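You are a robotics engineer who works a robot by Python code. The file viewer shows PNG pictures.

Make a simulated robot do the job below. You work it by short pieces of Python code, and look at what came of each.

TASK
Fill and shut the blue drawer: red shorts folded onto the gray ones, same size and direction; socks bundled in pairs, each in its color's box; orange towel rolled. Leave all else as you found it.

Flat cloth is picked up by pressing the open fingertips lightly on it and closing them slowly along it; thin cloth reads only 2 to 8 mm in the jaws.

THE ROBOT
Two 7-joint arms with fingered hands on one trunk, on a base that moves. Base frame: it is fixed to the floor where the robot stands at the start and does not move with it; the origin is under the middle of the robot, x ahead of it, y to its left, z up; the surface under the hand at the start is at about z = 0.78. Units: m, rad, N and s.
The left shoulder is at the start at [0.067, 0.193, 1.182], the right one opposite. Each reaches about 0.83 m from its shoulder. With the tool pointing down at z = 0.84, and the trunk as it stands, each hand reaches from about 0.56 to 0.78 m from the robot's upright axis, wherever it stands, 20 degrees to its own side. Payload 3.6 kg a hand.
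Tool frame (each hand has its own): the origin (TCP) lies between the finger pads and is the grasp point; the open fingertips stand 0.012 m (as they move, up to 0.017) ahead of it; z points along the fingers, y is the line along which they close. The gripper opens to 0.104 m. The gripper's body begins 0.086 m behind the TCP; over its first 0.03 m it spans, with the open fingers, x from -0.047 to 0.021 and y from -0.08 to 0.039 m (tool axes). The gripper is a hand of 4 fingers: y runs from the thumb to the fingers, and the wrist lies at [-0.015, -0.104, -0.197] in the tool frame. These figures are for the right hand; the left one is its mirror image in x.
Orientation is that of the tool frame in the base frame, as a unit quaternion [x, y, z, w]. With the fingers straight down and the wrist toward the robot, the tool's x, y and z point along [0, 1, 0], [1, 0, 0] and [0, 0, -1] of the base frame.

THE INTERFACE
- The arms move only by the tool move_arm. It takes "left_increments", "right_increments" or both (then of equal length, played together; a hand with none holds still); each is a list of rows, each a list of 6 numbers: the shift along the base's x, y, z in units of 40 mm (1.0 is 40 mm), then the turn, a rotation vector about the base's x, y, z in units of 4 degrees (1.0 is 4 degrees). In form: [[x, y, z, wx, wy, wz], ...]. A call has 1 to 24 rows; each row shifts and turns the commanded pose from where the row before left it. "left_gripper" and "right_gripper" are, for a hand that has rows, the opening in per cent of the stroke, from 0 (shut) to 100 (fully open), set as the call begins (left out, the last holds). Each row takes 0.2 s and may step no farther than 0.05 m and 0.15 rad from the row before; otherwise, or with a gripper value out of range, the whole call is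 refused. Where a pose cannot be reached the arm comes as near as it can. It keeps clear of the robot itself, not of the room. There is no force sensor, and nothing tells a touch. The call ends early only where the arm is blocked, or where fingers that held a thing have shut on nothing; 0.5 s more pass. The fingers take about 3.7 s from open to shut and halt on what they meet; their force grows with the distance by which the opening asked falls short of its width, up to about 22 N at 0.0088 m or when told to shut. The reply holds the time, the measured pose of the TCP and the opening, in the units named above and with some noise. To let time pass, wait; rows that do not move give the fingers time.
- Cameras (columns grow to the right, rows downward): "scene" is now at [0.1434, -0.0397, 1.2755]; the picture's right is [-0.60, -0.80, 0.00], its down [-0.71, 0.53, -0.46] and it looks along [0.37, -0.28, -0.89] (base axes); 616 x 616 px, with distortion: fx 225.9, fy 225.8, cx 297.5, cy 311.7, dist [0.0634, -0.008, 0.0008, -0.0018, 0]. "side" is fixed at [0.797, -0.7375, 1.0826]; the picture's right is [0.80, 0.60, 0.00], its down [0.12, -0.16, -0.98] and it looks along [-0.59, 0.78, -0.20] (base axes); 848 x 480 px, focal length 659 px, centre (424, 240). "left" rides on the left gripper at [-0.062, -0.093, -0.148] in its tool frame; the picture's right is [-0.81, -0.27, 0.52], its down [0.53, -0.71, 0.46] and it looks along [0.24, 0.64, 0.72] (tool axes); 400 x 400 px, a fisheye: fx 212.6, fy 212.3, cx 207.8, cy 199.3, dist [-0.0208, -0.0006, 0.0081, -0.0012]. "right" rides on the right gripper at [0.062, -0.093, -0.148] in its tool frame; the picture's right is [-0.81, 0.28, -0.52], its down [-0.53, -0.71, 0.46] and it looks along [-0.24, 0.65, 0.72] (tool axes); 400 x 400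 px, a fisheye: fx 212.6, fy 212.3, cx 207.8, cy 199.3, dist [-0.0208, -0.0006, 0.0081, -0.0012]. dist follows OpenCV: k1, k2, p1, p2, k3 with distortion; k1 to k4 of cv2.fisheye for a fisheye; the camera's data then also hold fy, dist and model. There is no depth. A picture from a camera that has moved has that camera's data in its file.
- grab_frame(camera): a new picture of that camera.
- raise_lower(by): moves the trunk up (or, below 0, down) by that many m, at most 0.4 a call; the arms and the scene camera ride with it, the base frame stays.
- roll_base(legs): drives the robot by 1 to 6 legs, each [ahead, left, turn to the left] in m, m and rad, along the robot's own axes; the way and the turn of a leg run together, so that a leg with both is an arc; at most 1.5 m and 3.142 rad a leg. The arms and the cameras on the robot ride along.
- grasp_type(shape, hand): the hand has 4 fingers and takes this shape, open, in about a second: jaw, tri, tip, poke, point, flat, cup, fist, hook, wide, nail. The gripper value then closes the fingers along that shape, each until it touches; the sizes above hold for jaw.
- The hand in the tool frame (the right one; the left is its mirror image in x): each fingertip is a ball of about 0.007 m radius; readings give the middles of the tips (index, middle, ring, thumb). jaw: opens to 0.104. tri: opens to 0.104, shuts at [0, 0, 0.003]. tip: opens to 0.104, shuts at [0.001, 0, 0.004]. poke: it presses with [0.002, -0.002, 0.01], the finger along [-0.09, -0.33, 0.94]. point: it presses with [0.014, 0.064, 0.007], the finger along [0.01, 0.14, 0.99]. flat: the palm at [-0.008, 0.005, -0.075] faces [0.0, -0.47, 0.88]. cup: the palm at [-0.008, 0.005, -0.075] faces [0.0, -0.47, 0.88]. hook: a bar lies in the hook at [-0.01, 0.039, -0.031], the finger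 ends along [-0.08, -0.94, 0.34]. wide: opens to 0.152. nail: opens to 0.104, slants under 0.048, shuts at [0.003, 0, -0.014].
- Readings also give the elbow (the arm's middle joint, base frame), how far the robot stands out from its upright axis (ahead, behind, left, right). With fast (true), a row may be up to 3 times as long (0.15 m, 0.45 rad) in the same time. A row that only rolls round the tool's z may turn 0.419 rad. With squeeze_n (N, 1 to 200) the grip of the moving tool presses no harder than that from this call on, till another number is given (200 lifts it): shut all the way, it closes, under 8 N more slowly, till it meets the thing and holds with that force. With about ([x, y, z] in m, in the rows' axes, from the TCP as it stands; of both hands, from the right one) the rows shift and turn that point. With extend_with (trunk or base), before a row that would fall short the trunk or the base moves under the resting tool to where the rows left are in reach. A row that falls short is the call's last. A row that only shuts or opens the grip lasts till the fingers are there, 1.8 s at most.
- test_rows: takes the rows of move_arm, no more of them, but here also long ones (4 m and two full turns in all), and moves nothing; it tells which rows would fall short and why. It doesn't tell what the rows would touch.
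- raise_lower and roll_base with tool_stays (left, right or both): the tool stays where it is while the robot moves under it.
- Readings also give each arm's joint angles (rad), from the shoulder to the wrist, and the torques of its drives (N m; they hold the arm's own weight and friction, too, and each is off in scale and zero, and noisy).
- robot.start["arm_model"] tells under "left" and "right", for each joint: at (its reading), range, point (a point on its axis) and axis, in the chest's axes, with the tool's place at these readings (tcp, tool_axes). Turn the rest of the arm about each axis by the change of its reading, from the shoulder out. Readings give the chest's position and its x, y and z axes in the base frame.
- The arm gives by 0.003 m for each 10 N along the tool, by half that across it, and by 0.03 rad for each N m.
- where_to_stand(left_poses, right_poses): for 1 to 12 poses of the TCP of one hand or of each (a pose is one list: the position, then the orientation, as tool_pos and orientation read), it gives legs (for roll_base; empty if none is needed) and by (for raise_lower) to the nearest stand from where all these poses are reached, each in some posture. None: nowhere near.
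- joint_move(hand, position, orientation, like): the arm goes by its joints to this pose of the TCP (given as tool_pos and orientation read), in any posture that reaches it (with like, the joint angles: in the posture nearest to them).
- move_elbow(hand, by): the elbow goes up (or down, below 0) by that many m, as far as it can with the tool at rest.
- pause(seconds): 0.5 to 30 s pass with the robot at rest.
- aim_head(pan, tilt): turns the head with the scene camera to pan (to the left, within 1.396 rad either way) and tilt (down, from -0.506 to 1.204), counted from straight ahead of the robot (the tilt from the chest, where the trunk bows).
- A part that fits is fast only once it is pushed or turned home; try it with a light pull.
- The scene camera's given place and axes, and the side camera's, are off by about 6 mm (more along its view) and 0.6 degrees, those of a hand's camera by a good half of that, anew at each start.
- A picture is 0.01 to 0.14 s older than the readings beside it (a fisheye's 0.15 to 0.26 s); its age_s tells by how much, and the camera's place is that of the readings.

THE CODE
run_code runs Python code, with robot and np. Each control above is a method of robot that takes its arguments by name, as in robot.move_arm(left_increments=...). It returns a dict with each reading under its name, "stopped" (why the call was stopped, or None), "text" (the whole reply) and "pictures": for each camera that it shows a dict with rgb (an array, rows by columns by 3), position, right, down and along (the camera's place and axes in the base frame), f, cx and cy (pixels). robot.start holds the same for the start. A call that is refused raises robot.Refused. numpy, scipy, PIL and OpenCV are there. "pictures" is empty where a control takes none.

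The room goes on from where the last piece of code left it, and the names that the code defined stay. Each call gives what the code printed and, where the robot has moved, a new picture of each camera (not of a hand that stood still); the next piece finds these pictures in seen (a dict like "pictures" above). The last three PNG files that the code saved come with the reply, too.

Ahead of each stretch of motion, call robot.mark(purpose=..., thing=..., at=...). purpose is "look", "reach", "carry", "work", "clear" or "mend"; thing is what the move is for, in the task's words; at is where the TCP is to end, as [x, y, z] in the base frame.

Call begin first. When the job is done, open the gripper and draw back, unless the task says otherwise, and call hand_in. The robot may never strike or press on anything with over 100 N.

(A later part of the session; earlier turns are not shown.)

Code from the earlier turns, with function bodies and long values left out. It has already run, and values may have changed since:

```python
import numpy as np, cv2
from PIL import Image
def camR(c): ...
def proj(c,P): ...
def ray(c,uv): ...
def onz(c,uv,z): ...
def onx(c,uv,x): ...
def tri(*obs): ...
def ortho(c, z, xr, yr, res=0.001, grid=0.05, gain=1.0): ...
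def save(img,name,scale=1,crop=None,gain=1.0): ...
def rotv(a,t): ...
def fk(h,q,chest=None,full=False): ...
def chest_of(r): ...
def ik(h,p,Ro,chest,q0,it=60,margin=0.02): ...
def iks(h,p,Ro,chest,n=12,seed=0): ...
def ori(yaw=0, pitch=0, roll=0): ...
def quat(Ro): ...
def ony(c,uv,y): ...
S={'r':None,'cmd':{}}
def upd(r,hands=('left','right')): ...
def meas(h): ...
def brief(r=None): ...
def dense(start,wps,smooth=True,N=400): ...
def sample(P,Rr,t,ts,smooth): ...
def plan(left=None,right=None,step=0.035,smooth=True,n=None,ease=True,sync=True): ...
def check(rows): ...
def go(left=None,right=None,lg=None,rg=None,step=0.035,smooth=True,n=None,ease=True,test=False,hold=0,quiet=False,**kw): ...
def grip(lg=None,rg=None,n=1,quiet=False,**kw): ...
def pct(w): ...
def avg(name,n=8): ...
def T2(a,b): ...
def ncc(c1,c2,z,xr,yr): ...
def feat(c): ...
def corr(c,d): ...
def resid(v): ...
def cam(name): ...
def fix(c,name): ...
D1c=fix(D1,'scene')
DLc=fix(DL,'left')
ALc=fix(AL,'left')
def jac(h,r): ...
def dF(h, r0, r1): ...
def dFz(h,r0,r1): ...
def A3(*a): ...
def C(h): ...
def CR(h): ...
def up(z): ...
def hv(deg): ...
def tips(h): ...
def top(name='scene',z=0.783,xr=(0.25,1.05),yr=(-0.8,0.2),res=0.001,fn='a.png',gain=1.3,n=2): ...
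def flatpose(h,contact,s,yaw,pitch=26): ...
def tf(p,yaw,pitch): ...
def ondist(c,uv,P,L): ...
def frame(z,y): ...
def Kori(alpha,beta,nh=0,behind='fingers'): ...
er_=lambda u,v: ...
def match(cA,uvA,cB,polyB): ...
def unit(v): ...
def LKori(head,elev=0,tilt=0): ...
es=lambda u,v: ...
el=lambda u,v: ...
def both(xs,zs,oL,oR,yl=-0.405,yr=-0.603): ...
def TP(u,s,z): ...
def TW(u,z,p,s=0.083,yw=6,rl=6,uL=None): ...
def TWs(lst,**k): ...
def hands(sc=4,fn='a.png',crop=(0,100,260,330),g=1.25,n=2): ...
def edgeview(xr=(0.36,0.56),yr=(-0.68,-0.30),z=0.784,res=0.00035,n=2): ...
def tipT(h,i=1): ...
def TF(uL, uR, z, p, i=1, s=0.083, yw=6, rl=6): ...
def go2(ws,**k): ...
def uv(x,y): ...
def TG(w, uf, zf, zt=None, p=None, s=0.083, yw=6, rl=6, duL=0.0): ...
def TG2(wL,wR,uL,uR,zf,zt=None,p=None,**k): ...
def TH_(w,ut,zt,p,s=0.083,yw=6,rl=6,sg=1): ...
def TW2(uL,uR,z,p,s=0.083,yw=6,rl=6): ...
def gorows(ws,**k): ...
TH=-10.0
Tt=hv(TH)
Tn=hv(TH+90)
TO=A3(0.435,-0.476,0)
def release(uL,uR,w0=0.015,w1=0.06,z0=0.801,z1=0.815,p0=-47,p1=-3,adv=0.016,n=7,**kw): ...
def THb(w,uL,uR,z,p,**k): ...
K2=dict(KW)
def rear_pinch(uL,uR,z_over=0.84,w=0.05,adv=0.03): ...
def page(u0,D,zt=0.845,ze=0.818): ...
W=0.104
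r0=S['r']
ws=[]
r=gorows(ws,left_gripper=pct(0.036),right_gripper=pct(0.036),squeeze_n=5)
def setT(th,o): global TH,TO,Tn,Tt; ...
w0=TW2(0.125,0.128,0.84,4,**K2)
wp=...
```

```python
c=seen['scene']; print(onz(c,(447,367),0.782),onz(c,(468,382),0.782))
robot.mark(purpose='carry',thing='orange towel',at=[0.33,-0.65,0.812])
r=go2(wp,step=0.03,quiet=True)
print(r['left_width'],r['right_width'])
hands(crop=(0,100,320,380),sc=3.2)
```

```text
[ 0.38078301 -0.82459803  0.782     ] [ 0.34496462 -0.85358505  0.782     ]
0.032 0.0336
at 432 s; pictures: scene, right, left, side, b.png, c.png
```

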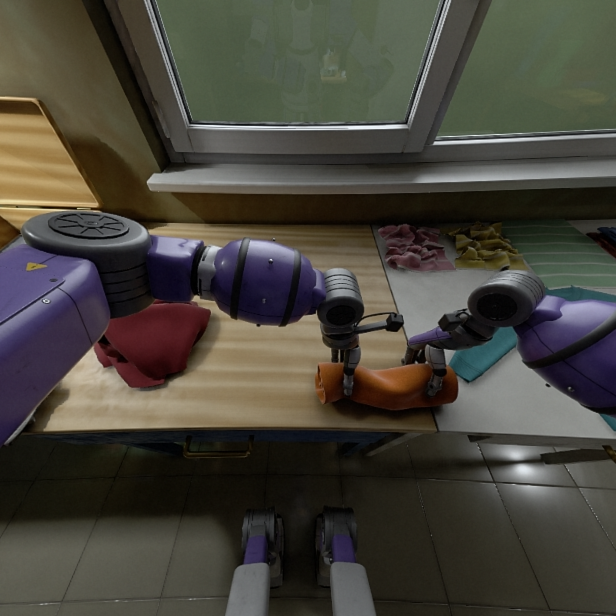

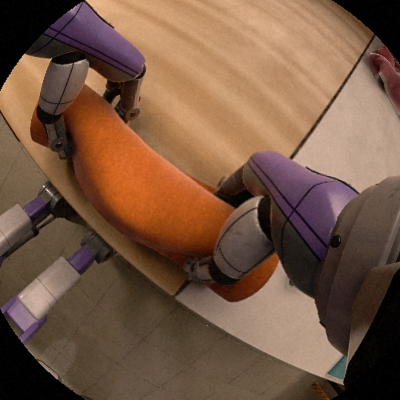

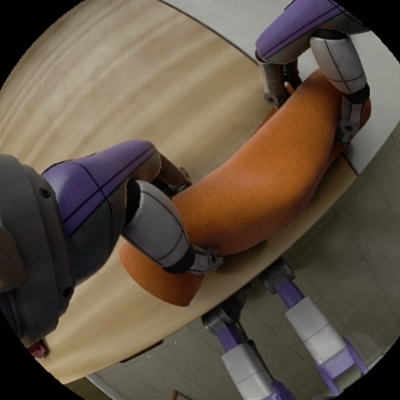

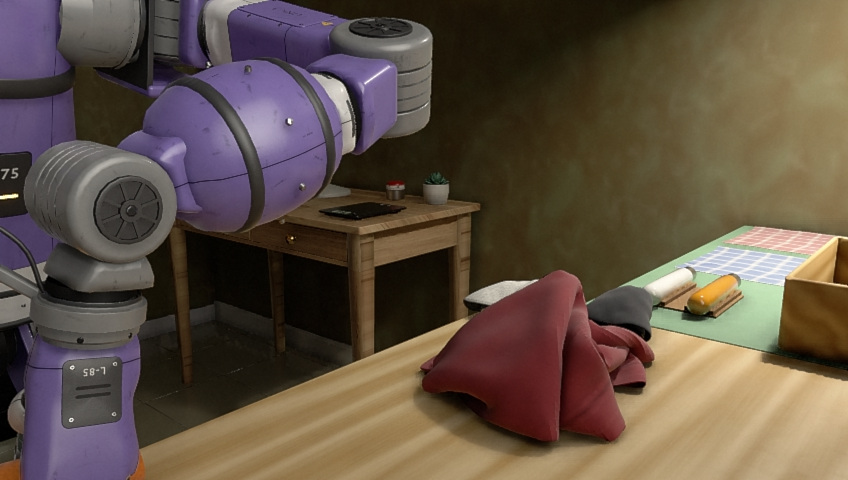

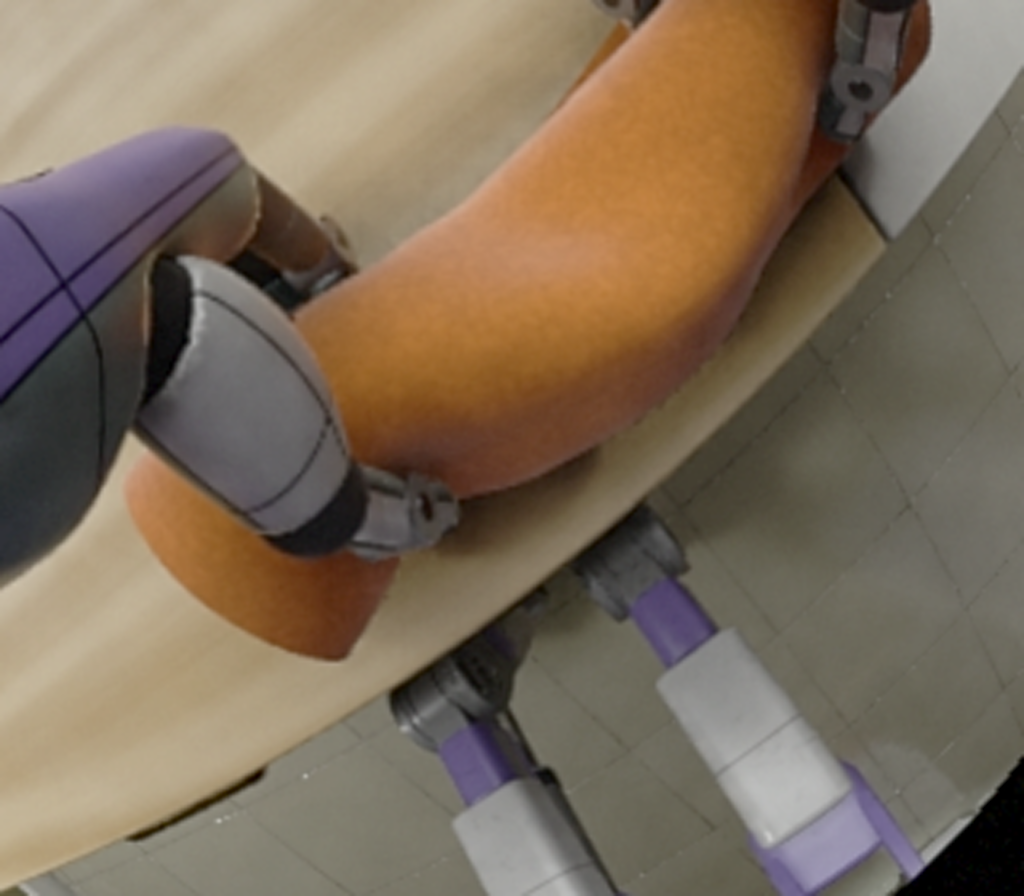

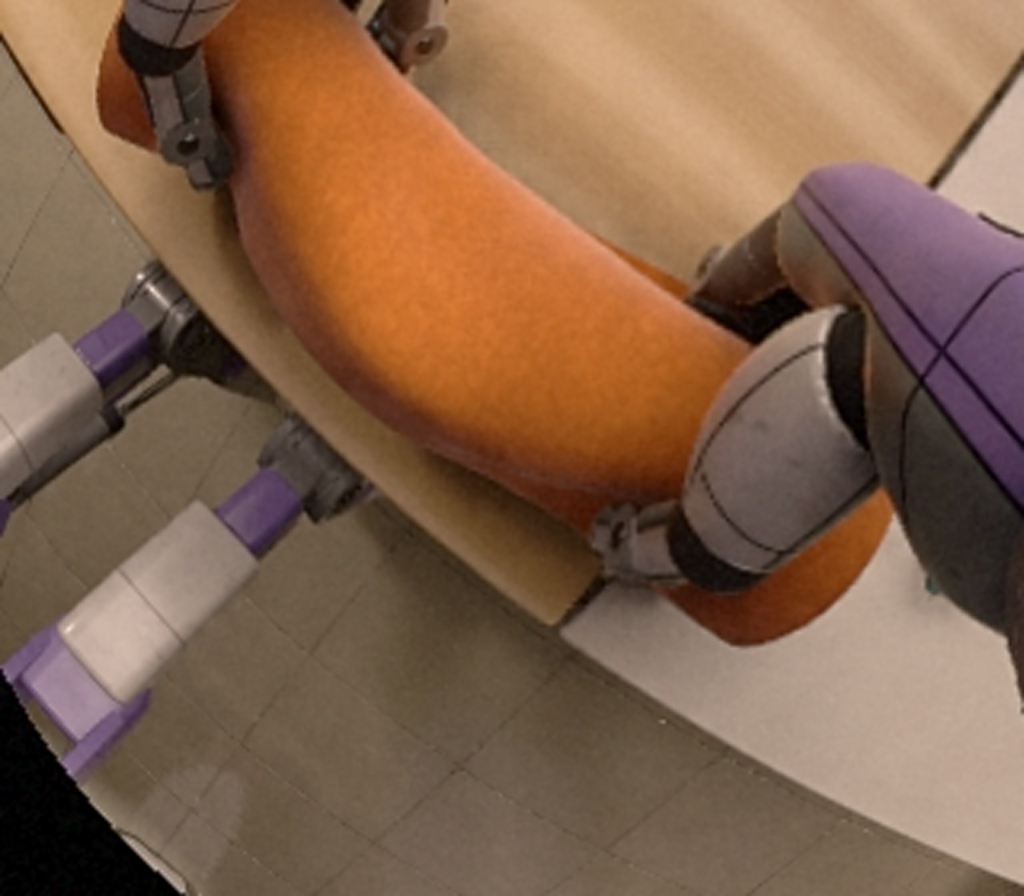

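```python
robot.mark(purpose='clear',thing='orange towel',at=[0.35,-0.65,0.89])
ws=[]
for k in range(1,9):
    w=min(0.075,0.033+0.0085*k)
    ws.append(TG2(w,w,0.030+0.0065*k,0.030+0.0065*k,[0,0.794,0.796,0.80,0.81,0.826,0.846,0.868,0.885][k],p=np.interp(k,[0,8],[-40,-12]),**K2))
r=gorows(ws,left_gripper=pct(0.075),right_gripper=pct(0.075),squeeze_n=12)
cl,cr=edgeview(xr=(0.22,0.44),yr=(-0.86,-0.46),z=0.80,res=0.0005)
c=avg('scene',3); save(c,'a.png',4,crop=(290,330,490,450),gain=1.2)
```

```text
at 435 s; pictures: scene, right, left, side, b.png, a.png
```

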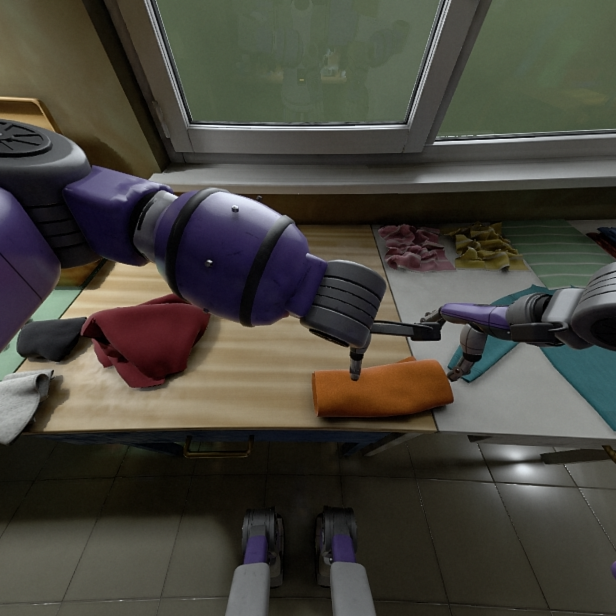

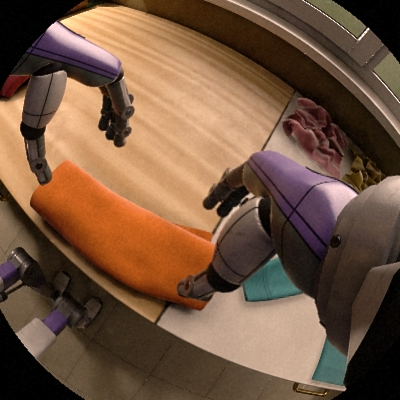

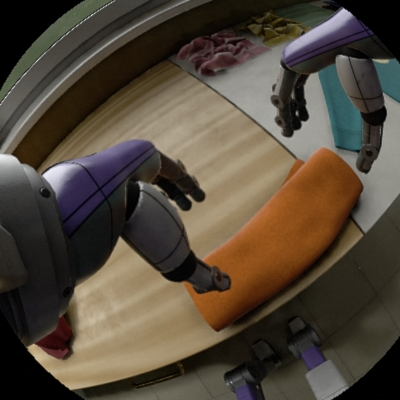

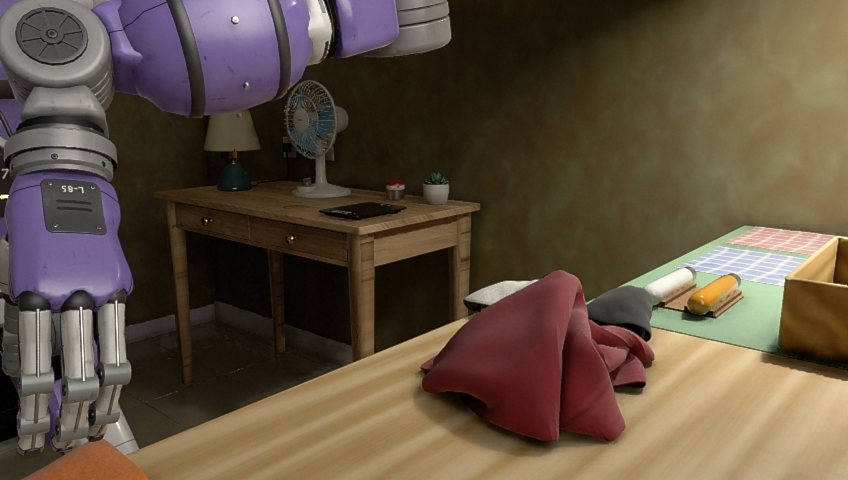

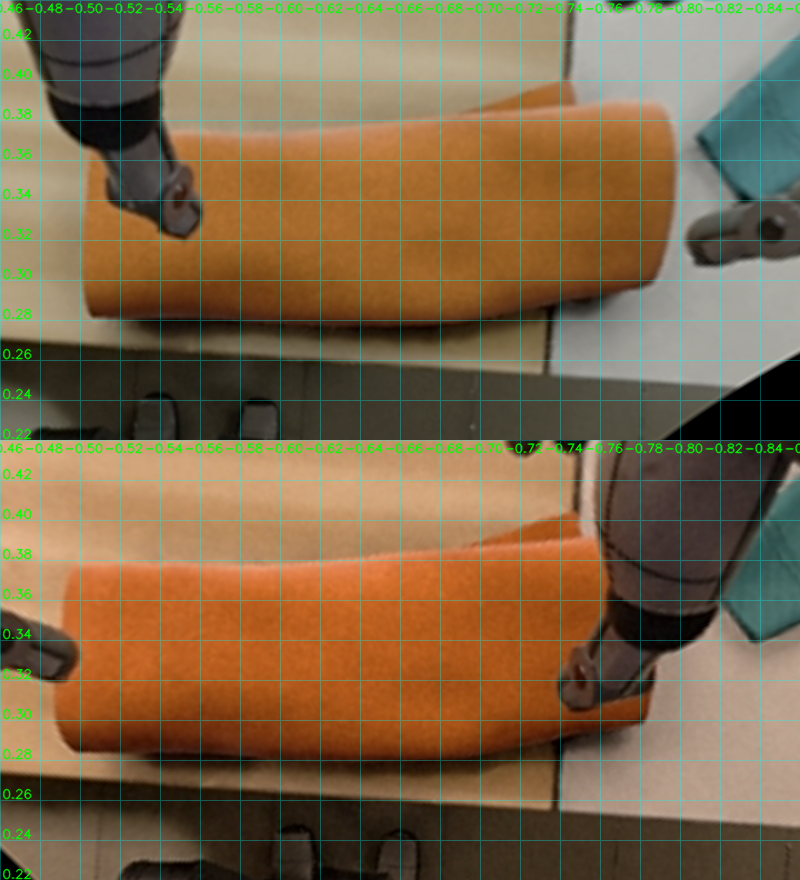

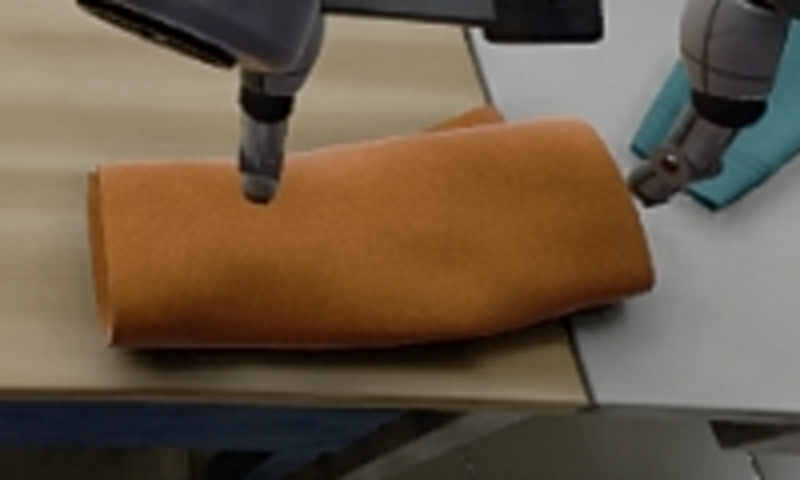

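```python
HS1=avg('scene',6); HD1=avg('side',6)
save(HS1,'a.png',7,crop=(70,280,225,400),gain=1.6)
save(HD1,'b.png',4,crop=(405,255,675,460),gain=1.5)
c0=robot.start['pictures']['scene']; save(c0,'c.png',1.6,gain=1.4)
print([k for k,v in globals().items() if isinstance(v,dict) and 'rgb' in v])
```

```text
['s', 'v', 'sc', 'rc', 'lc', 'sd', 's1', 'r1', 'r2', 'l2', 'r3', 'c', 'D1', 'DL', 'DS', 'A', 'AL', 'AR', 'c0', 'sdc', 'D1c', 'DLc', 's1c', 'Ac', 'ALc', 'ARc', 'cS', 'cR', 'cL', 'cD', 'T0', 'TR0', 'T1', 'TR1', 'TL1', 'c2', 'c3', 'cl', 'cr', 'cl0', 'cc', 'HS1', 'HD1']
at 435 s; pictures: a.png, b.png, c.png
```

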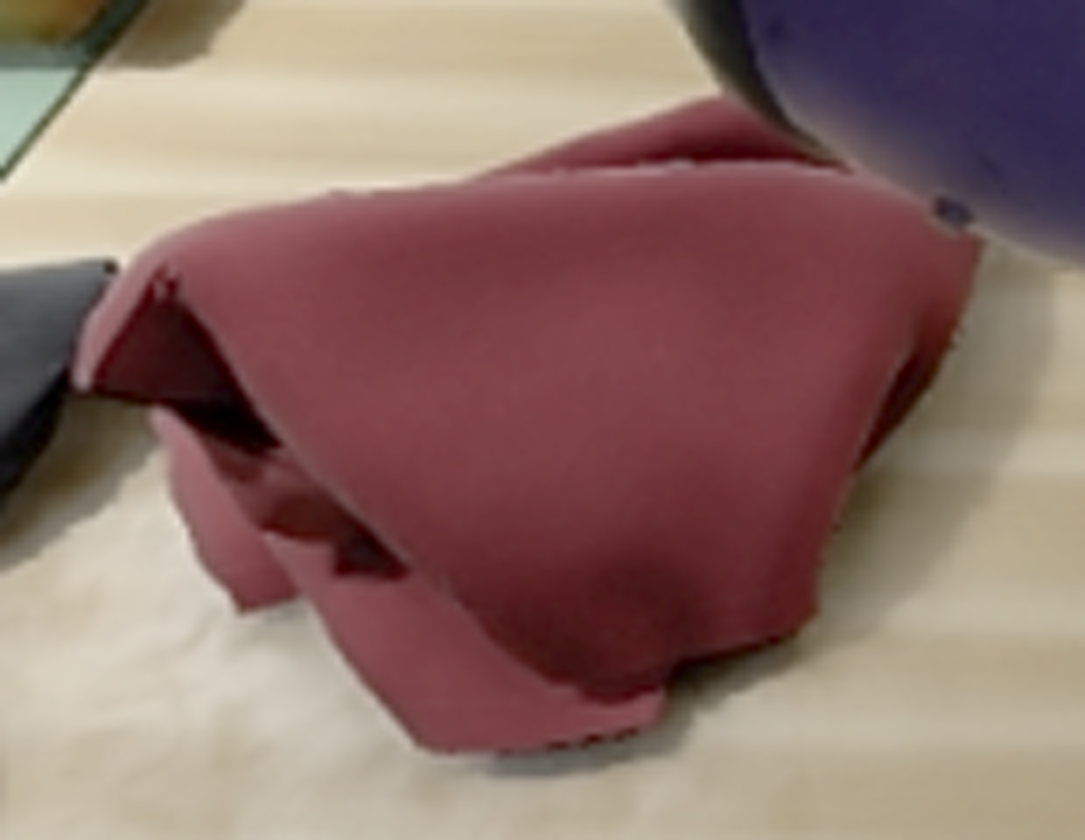

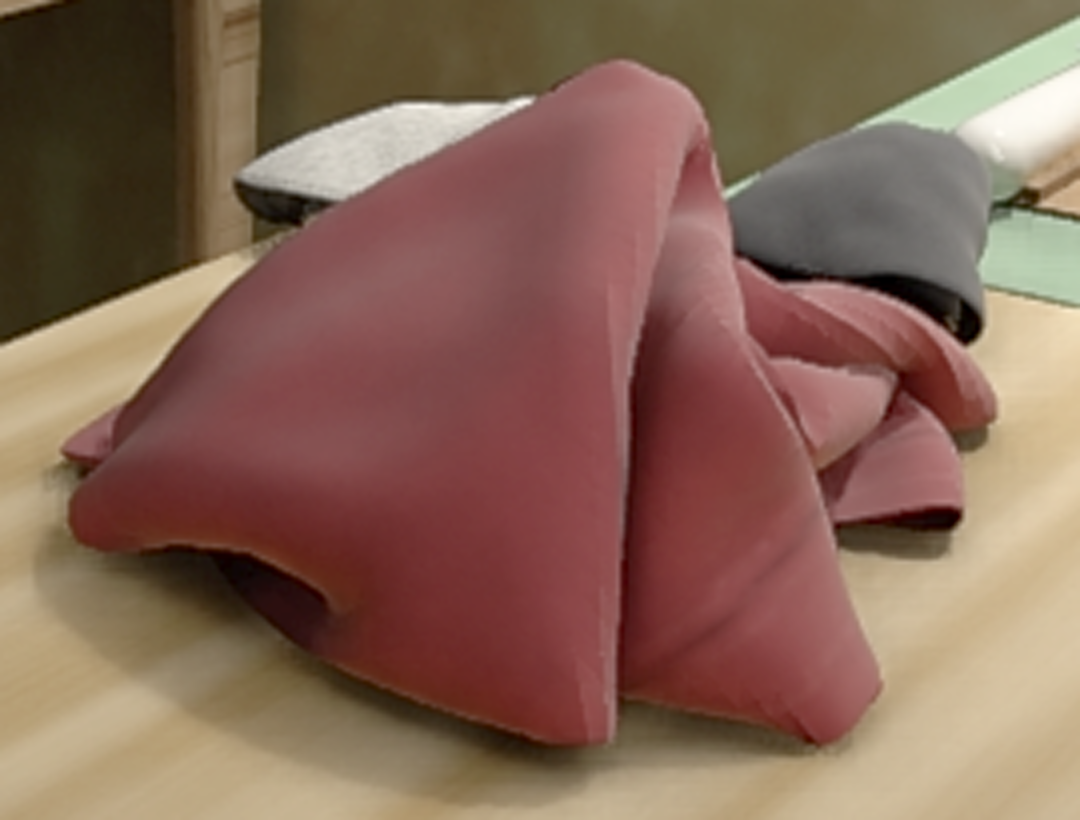

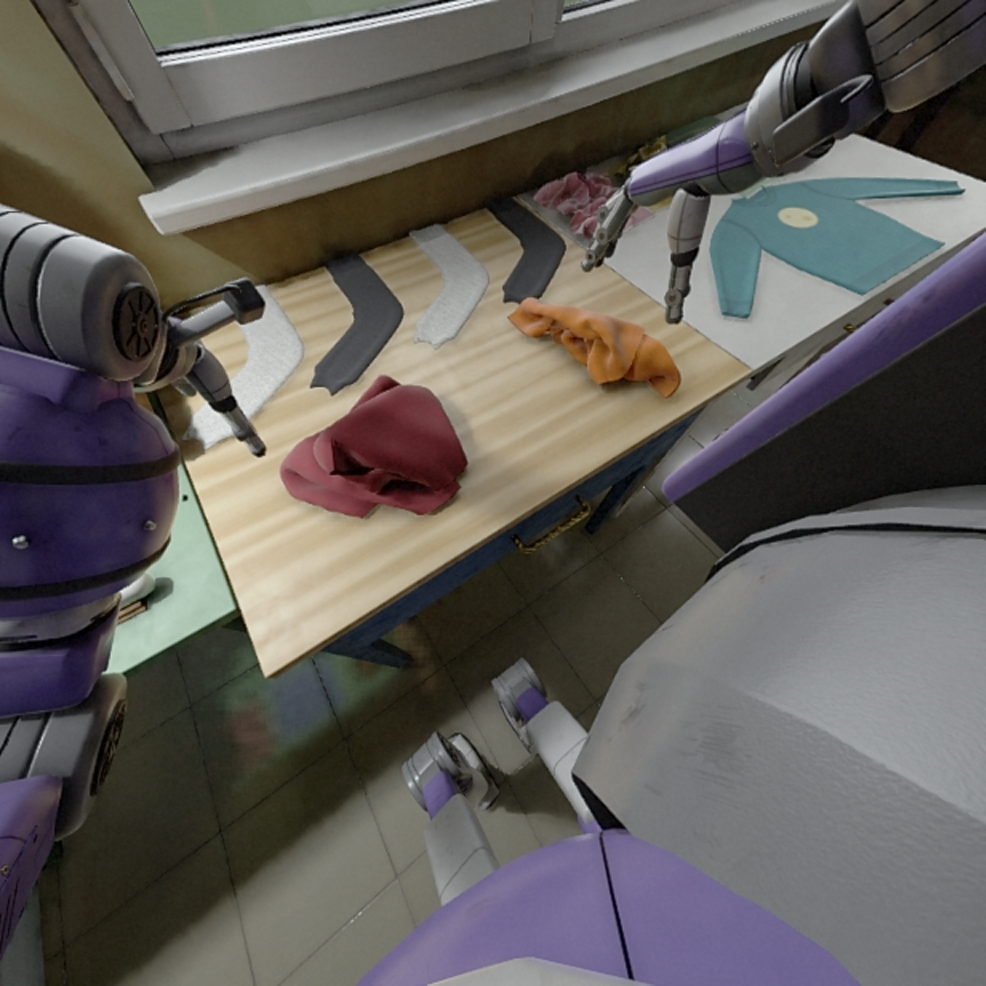

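```python
save(c0,'a.png',8,crop=(165,225,305,335),gain=1.8)
for k in ('D1c','DLc','DS','D1','DL','s1c','Ac','ALc','ARc','cS','cR','cL','cD','lc','l2','cl0'):
    v=globals()[k]; print(k,np.round(v['position'],2),v['rgb'].shape, proj(v,A3(0.5,-0.1,0.83)).round(0))
u=proj(DLc,A3(0.17,-0.11,0.63)); print(u)
save(ortho(DLc,0.63,(-0.05,0.36),(-0.34,0.08),0.0005,grid=0,gain=1.7),'b.png')
save(ortho(D1c,0.63,(-0.05,0.36),(-0.34,0.08),0.0005,grid=0.05,gain=1.7),'c.png')
```

```text
D1c [-0.17 -0.04  1.28] (616, 616, 3) [202. 238.]
DLc [-0.04  0.08  1.09] (400, 400, 3) [185. 109.]
DS [ 0.8  -0.74  1.08] (480, 848, 3) [555. 340.]
D1 [-0.17 -0.04  1.29] (616, 616, 3) [203. 240.]
DL [-0.03  0.08  1.1 ] (400, 400, 3) [187. 111.]
s1c [-0.15 -0.04  1.31] (616, 616, 3) [227. 323.]
Ac [ 0.29 -0.31  1.29] (616, 616, 3) [192. 369.]
ALc [ 0.41 -0.23  1.09] (400, 400, 3) [210. 333.]
ARc [ 0.47 -0.53  1.1 ] (400, 400, 3) [-94. 150.]
cS [ 0.18 -0.35  1.29] (616, 616, 3) [188. 325.]
cR [ 0.34 -0.62  1.07] (400, 400, 3) [44. 71.]
cL [ 0.39 -0.29  1.28] (400, 400, 3) [-10000. -10000.]
cD [ 0.8  -0.74  1.08] (480, 848, 3) [555. 337.]
lc [ 0.44 -0.05  1.09] (400, 400, 3) [337. 240.]
l2 [-0.03  0.08  1.1 ] (400, 400, 3) [187. 112.]
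cl0 [ 0.38 -0.19  1.18] (400, 400, 3) [267. 475.]
[303.59354396 186.37595014]
at 435 s; pictures: a.png, b.png, c.png
```

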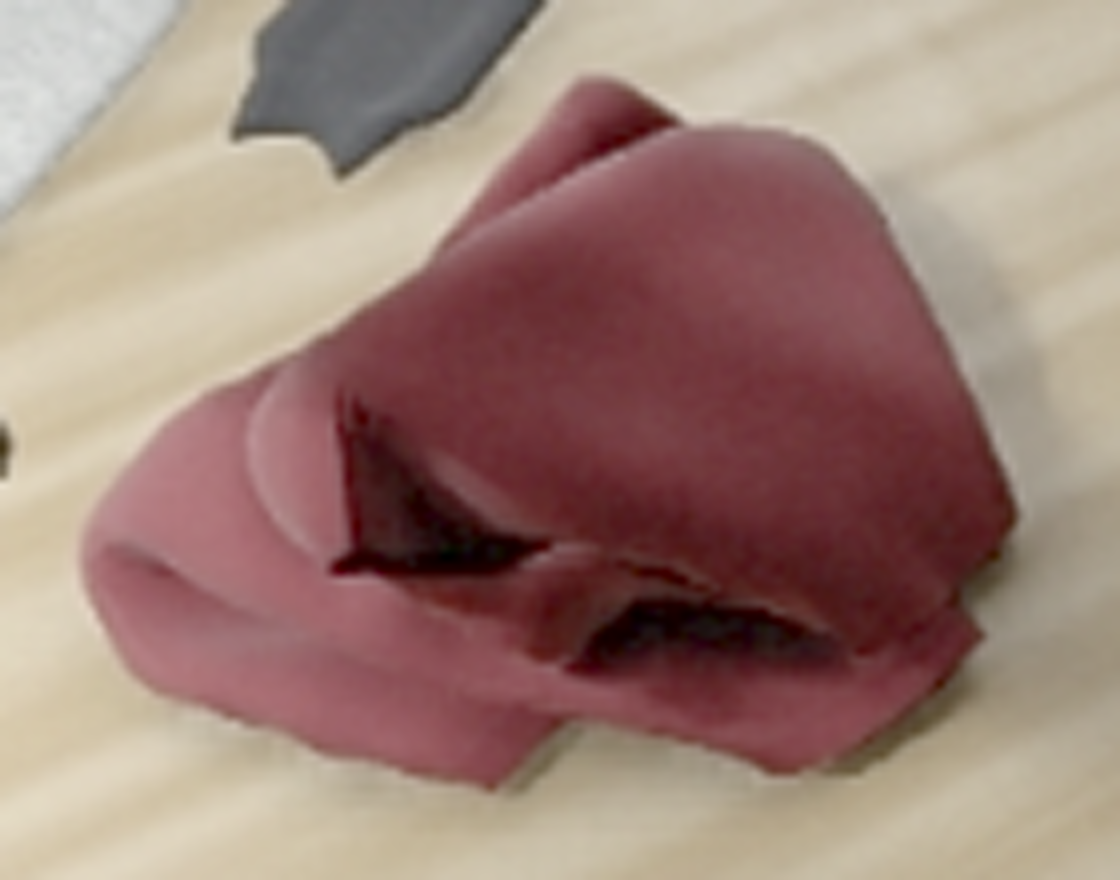

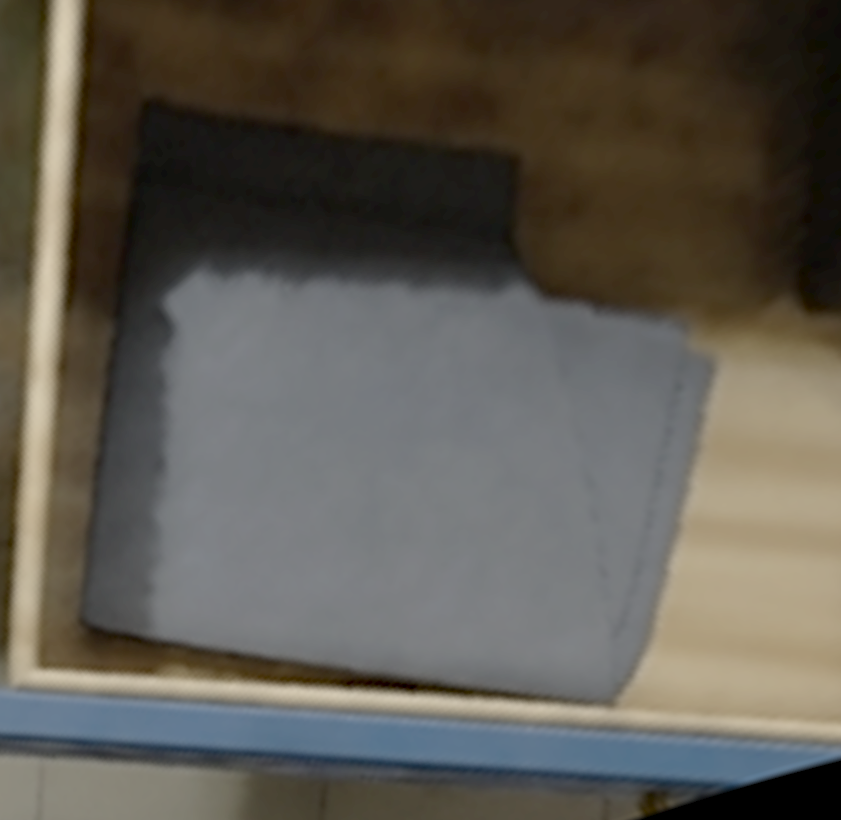

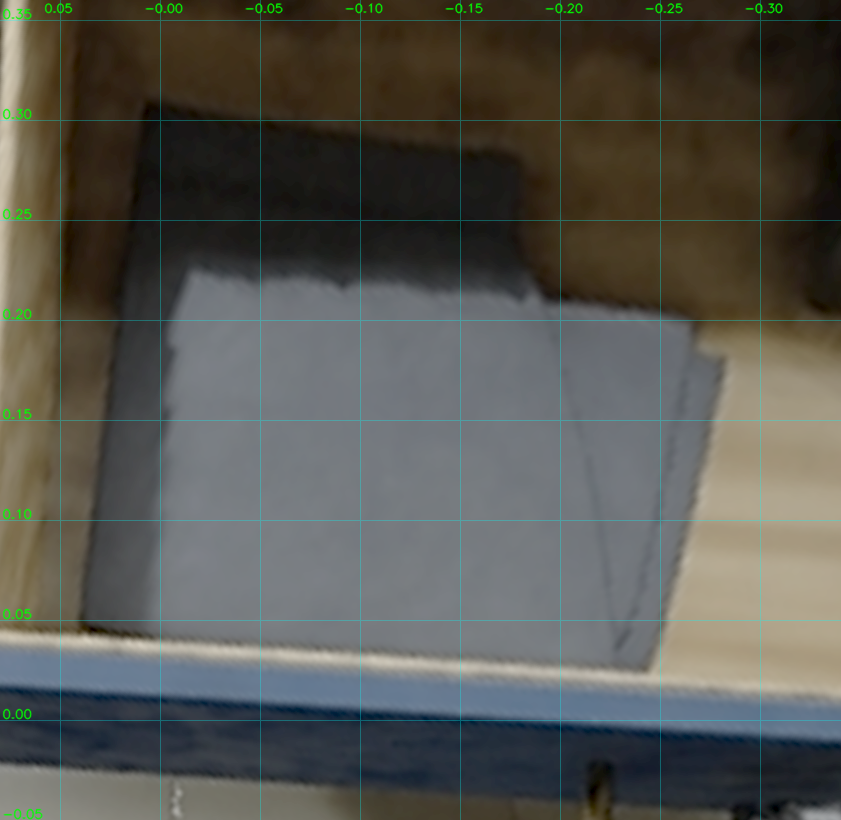

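```python
robot.mark(purpose='reach',thing='red shorts',at=[0.38,0.0,0.94])
r=robot.roll_base(legs=[[0.0,0.22,0.0]]); upd(r); brief(r)
wl=[(A3(0.37,-0.25,0.97),ori(-15,-10,0)),(A3(0.39,-0.02,0.95),ori(-35,-8,0))]
wr=[(A3(0.40,-0.46,0.94),ori(10,-8,5)),(A3(0.46,-0.36,0.93),ori(40,-5,0))]
t=go(left=wl,right=wr,test=True)
```

```text
t=437.4 stopped=None base=[0.0156, -0.2397, -0.052] chest=[0.0649, -0.24, 1.1915]
   left [0.371, -0.3588, 0.9017] [0.776, 0.616, -0.135, -0.026] w 0.0762 q [2.044, 0.215, -1.826, 2.121, 0.96, -1.299, 1.916] tq [13.31, -0.26, 7.13, 1.08, -0.58, -0.01, 0.18]
   right [0.3633, -0.5061, 0.9009] [0.668, 0.732, -0.016, -0.132] w 0.0733 q [0.342, 1.457, -0.115, 2.391, 1.133, -1.051, 0.803] tq [6.36, 7.09, 6.26, 1.06, -0.18, 0.49, 0.0]
rows 11 left hand would fall short: row 7, 8, 9 (row 7: joint 4 at its end (1 is at the shoulder); short by 0.036 m and 0.052 rad; another posture of the arm reaches the last pose; with extend_with the robot looks for a place from which the rows are in reach)
left fingertips at the last pose, as now bent (base frame): [[0.423, -0.05, 0.94], [0.432, -0.036, 0.94], [0.443, -0.023, 0.944], [0.353, 0.006, 0.954]]
right fingertips at the last pose, as now bent (base frame): [[0.489, -0.328, 0.922], [0.501, -0.34, 0.922], [0.512, -0.353, 0.926], [0.425, -0.389, 0.931]]
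at 437 s; pictures: scene, right, left, side
```

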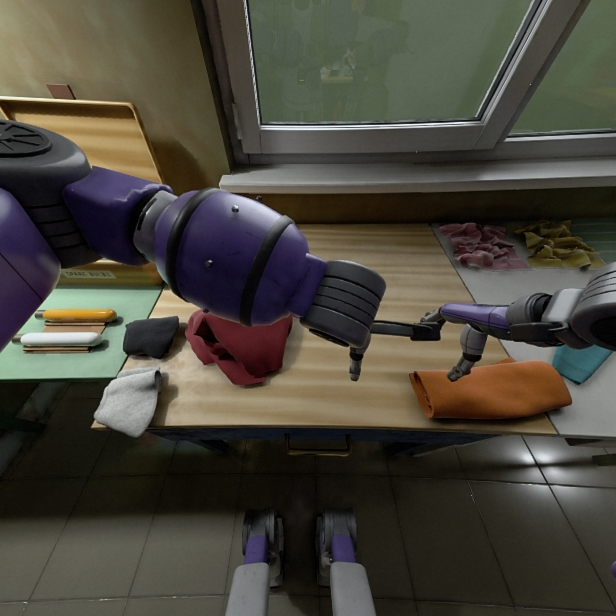

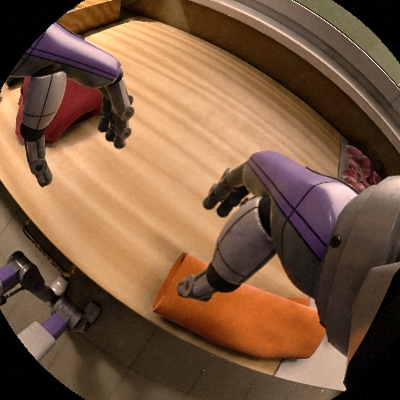

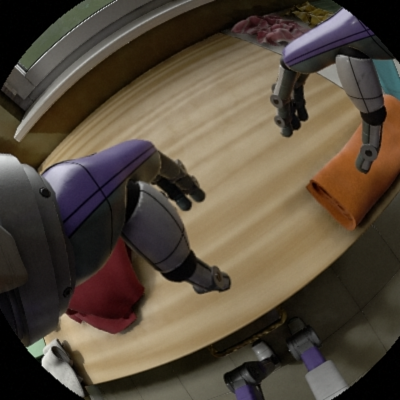

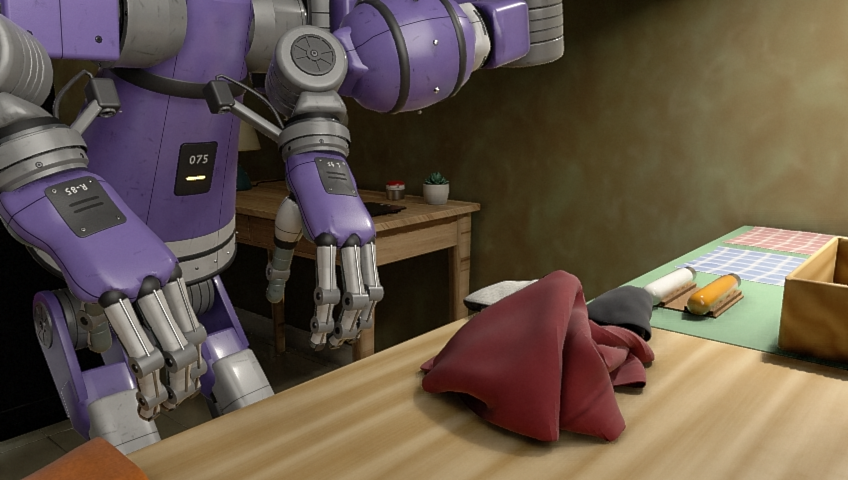

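```python
wl=[(A3(0.45,-0.22,0.97),ori(-15,-14,0)),(A3(0.46,0.04,0.935),ori(-45,-10,0))]
wr=[(A3(0.43,-0.46,0.93),ori(12,-8,5)),(A3(0.50,-0.37,0.92),ori(35,-5,0))]
t=go(left=wl,right=wr,test=True)
if 'every row' in t['text']:
    r=go(left=wl,right=wr,step=0.042,lg=pct(0.06),rg=pct(0.06))
    HL2=avg('left',5); HR2=avg('right',5); HS2=avg('scene',5)
    save(HL2,'a.png',4,crop=(130,100,400,380),gain=1.7); save(HR2,'b.png',4,crop=(0,20,270,280),gain=1.6); save(HS2,'c.png',7,crop=(160,280,315,400),gain=1.7)
```

```text
rows 13 every row is in reach
left fingertips at the last pose, as now bent (base frame): [[0.487, 0.005, 0.924], [0.499, 0.017, 0.924], [0.511, 0.028, 0.928], [0.428, 0.071, 0.94]]
right fingertips at the last pose, as now bent (base frame): [[0.532, -0.34, 0.912], [0.542, -0.353, 0.912], [0.553, -0.367, 0.916], [0.463, -0.396, 0.921]]
t=440.0 stopped=None base=[0.0156, -0.2396, -0.052] chest=[0.0649, -0.2401, 1.1921]
   left [0.4601, 0.0401, 0.9351] [0.92, 0.381, -0.033, -0.08] w 0.0602 q [2.182, 1.428, -1.843, 2.044, 1.595, -0.974, -0.147] tq [8.96, -1.65, 7.41, 1.01, -0.04, 0.35, 0.2]
   right [0.5004, -0.3693, 0.9197] [0.461, 0.886, -0.042, -0.022] w 0.0598 q [1.218, 0.672, -0.712, 2.016, 0.927, -1.497, 0.26] tq [13.62, 2.34, 6.35, 3.05, -0.18, 0.71, 0.06]
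at 440 s; pictures: scene, right, left, side, a.png, b.png, c.png
```

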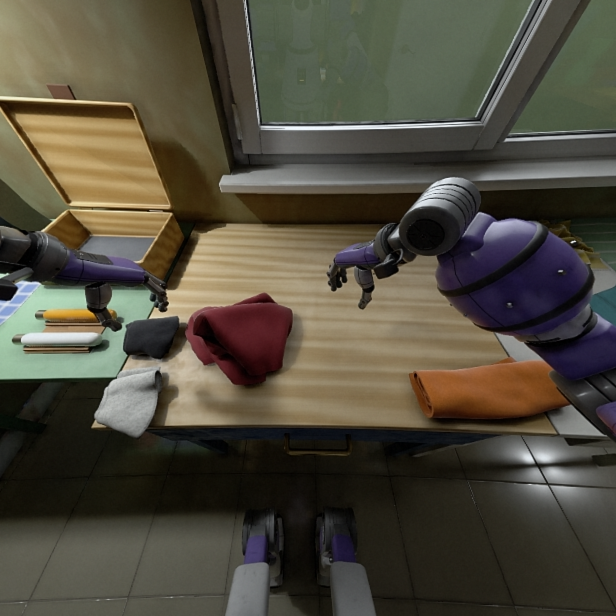

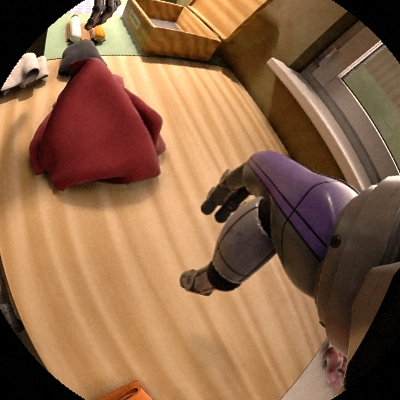

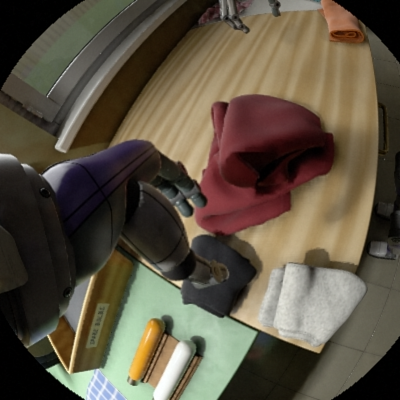

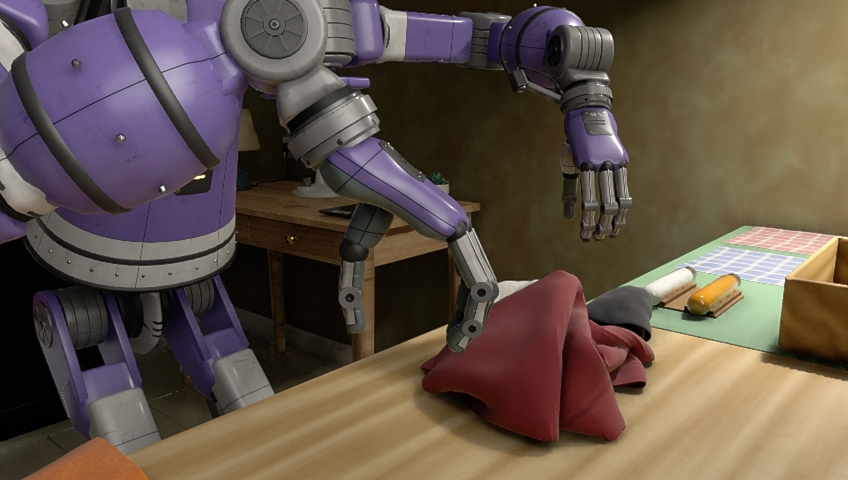

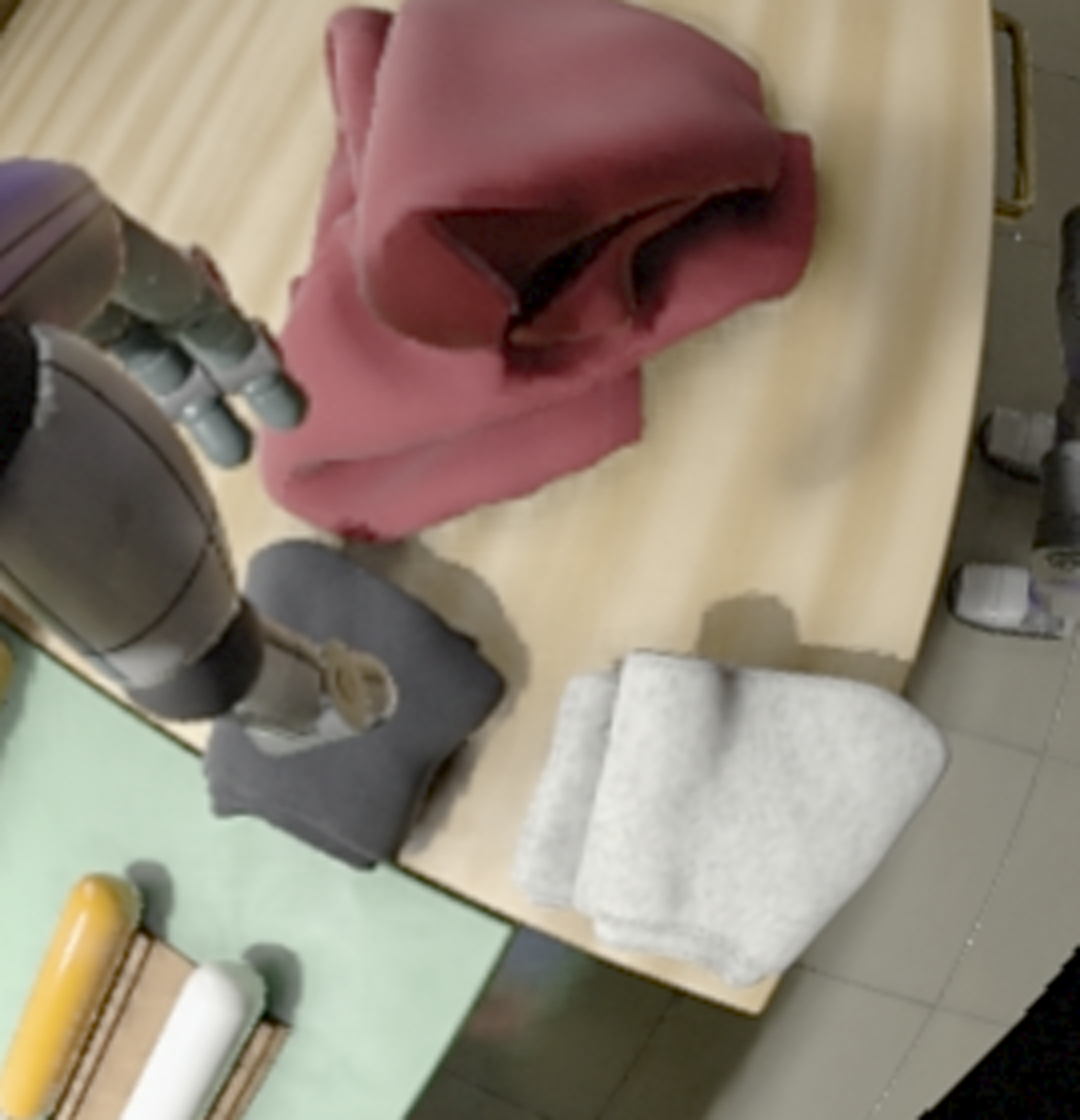

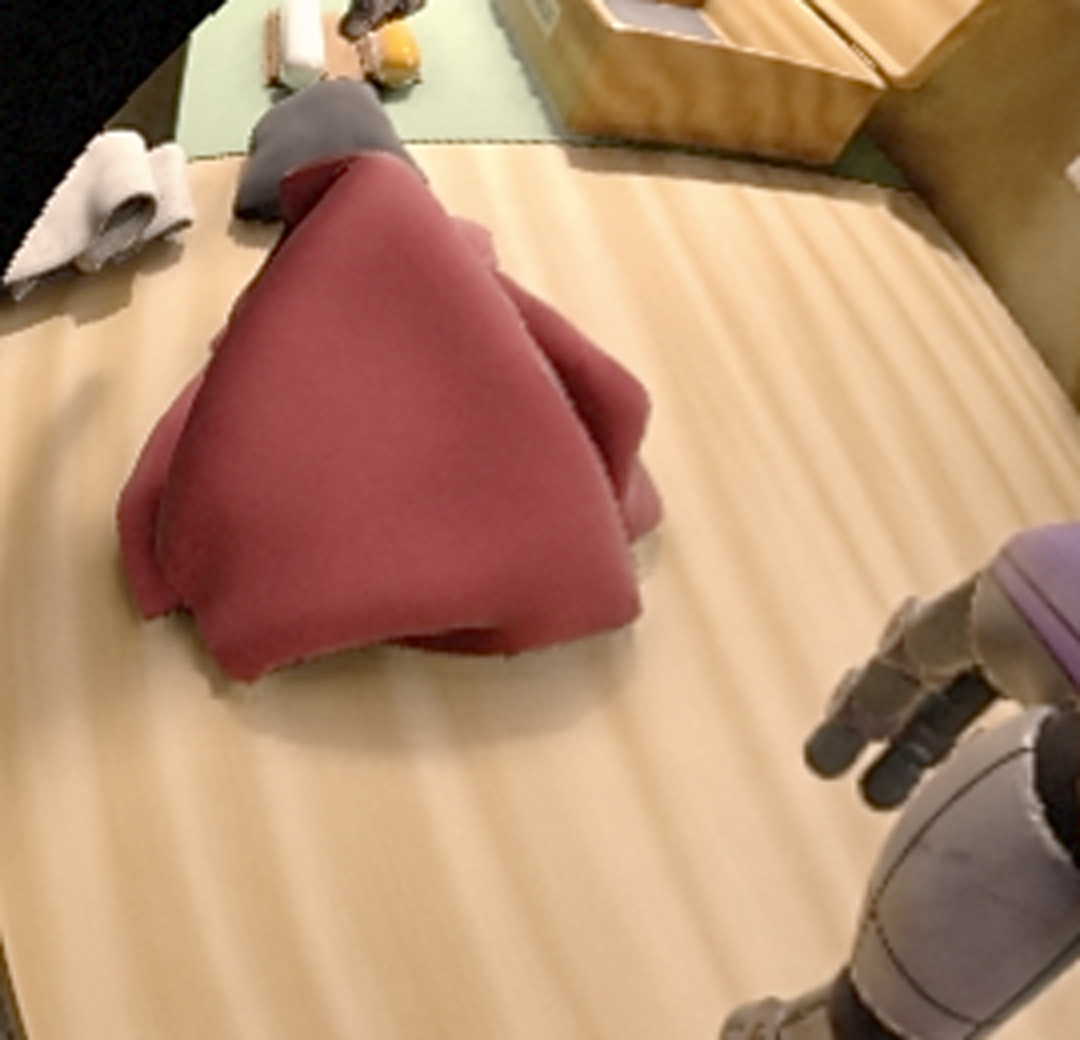

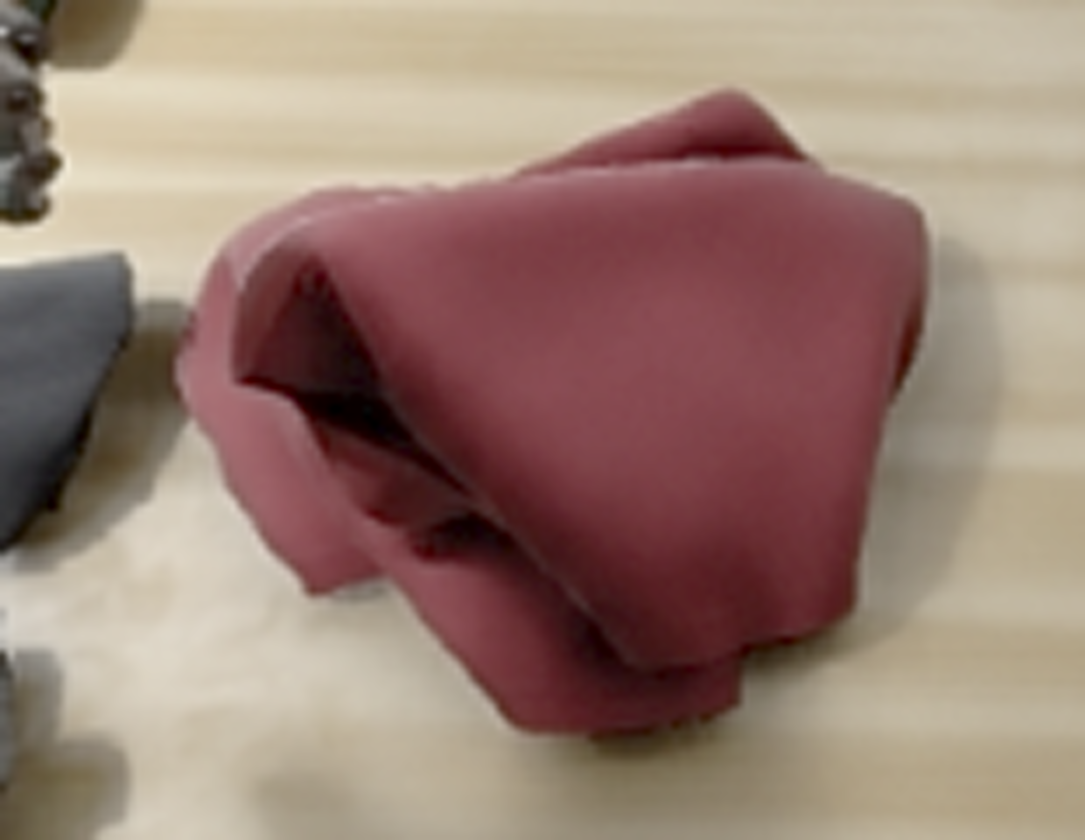

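```python
HL2=avg('left',16)
def enh(img,crop,sc,fn,clip=3.0,g=1.6):
    im=img['rgb'][crop[1]:crop[3],crop[0]:crop[2]]
    im=cv2.resize(im,None,fx=sc,fy=sc,interpolation=cv2.INTER_CUBIC)
    im=(255*(im/255.)**(1/g)).astype(np.uint8)
    lab=cv2.cvtColor(im,cv2.COLOR_RGB2LAB); lab[...,0]=cv2.createCLAHE(clip,(5,5)).apply(lab[...,0])
    Image.fromarray(cv2.cvtColor(lab,cv2.COLOR_LAB2RGB)).save(fn)
enh(HL2,(185,85,345,245),7,'a.png',g=2.0)
HD2=avg('side',12); enh(HD2,(500,255,675,455),5.5,'b.png')
enh(ALc,(130,260,300,400),6,'c.png')
```

```text
at 440 s; pictures: a.png, b.png, c.png
```

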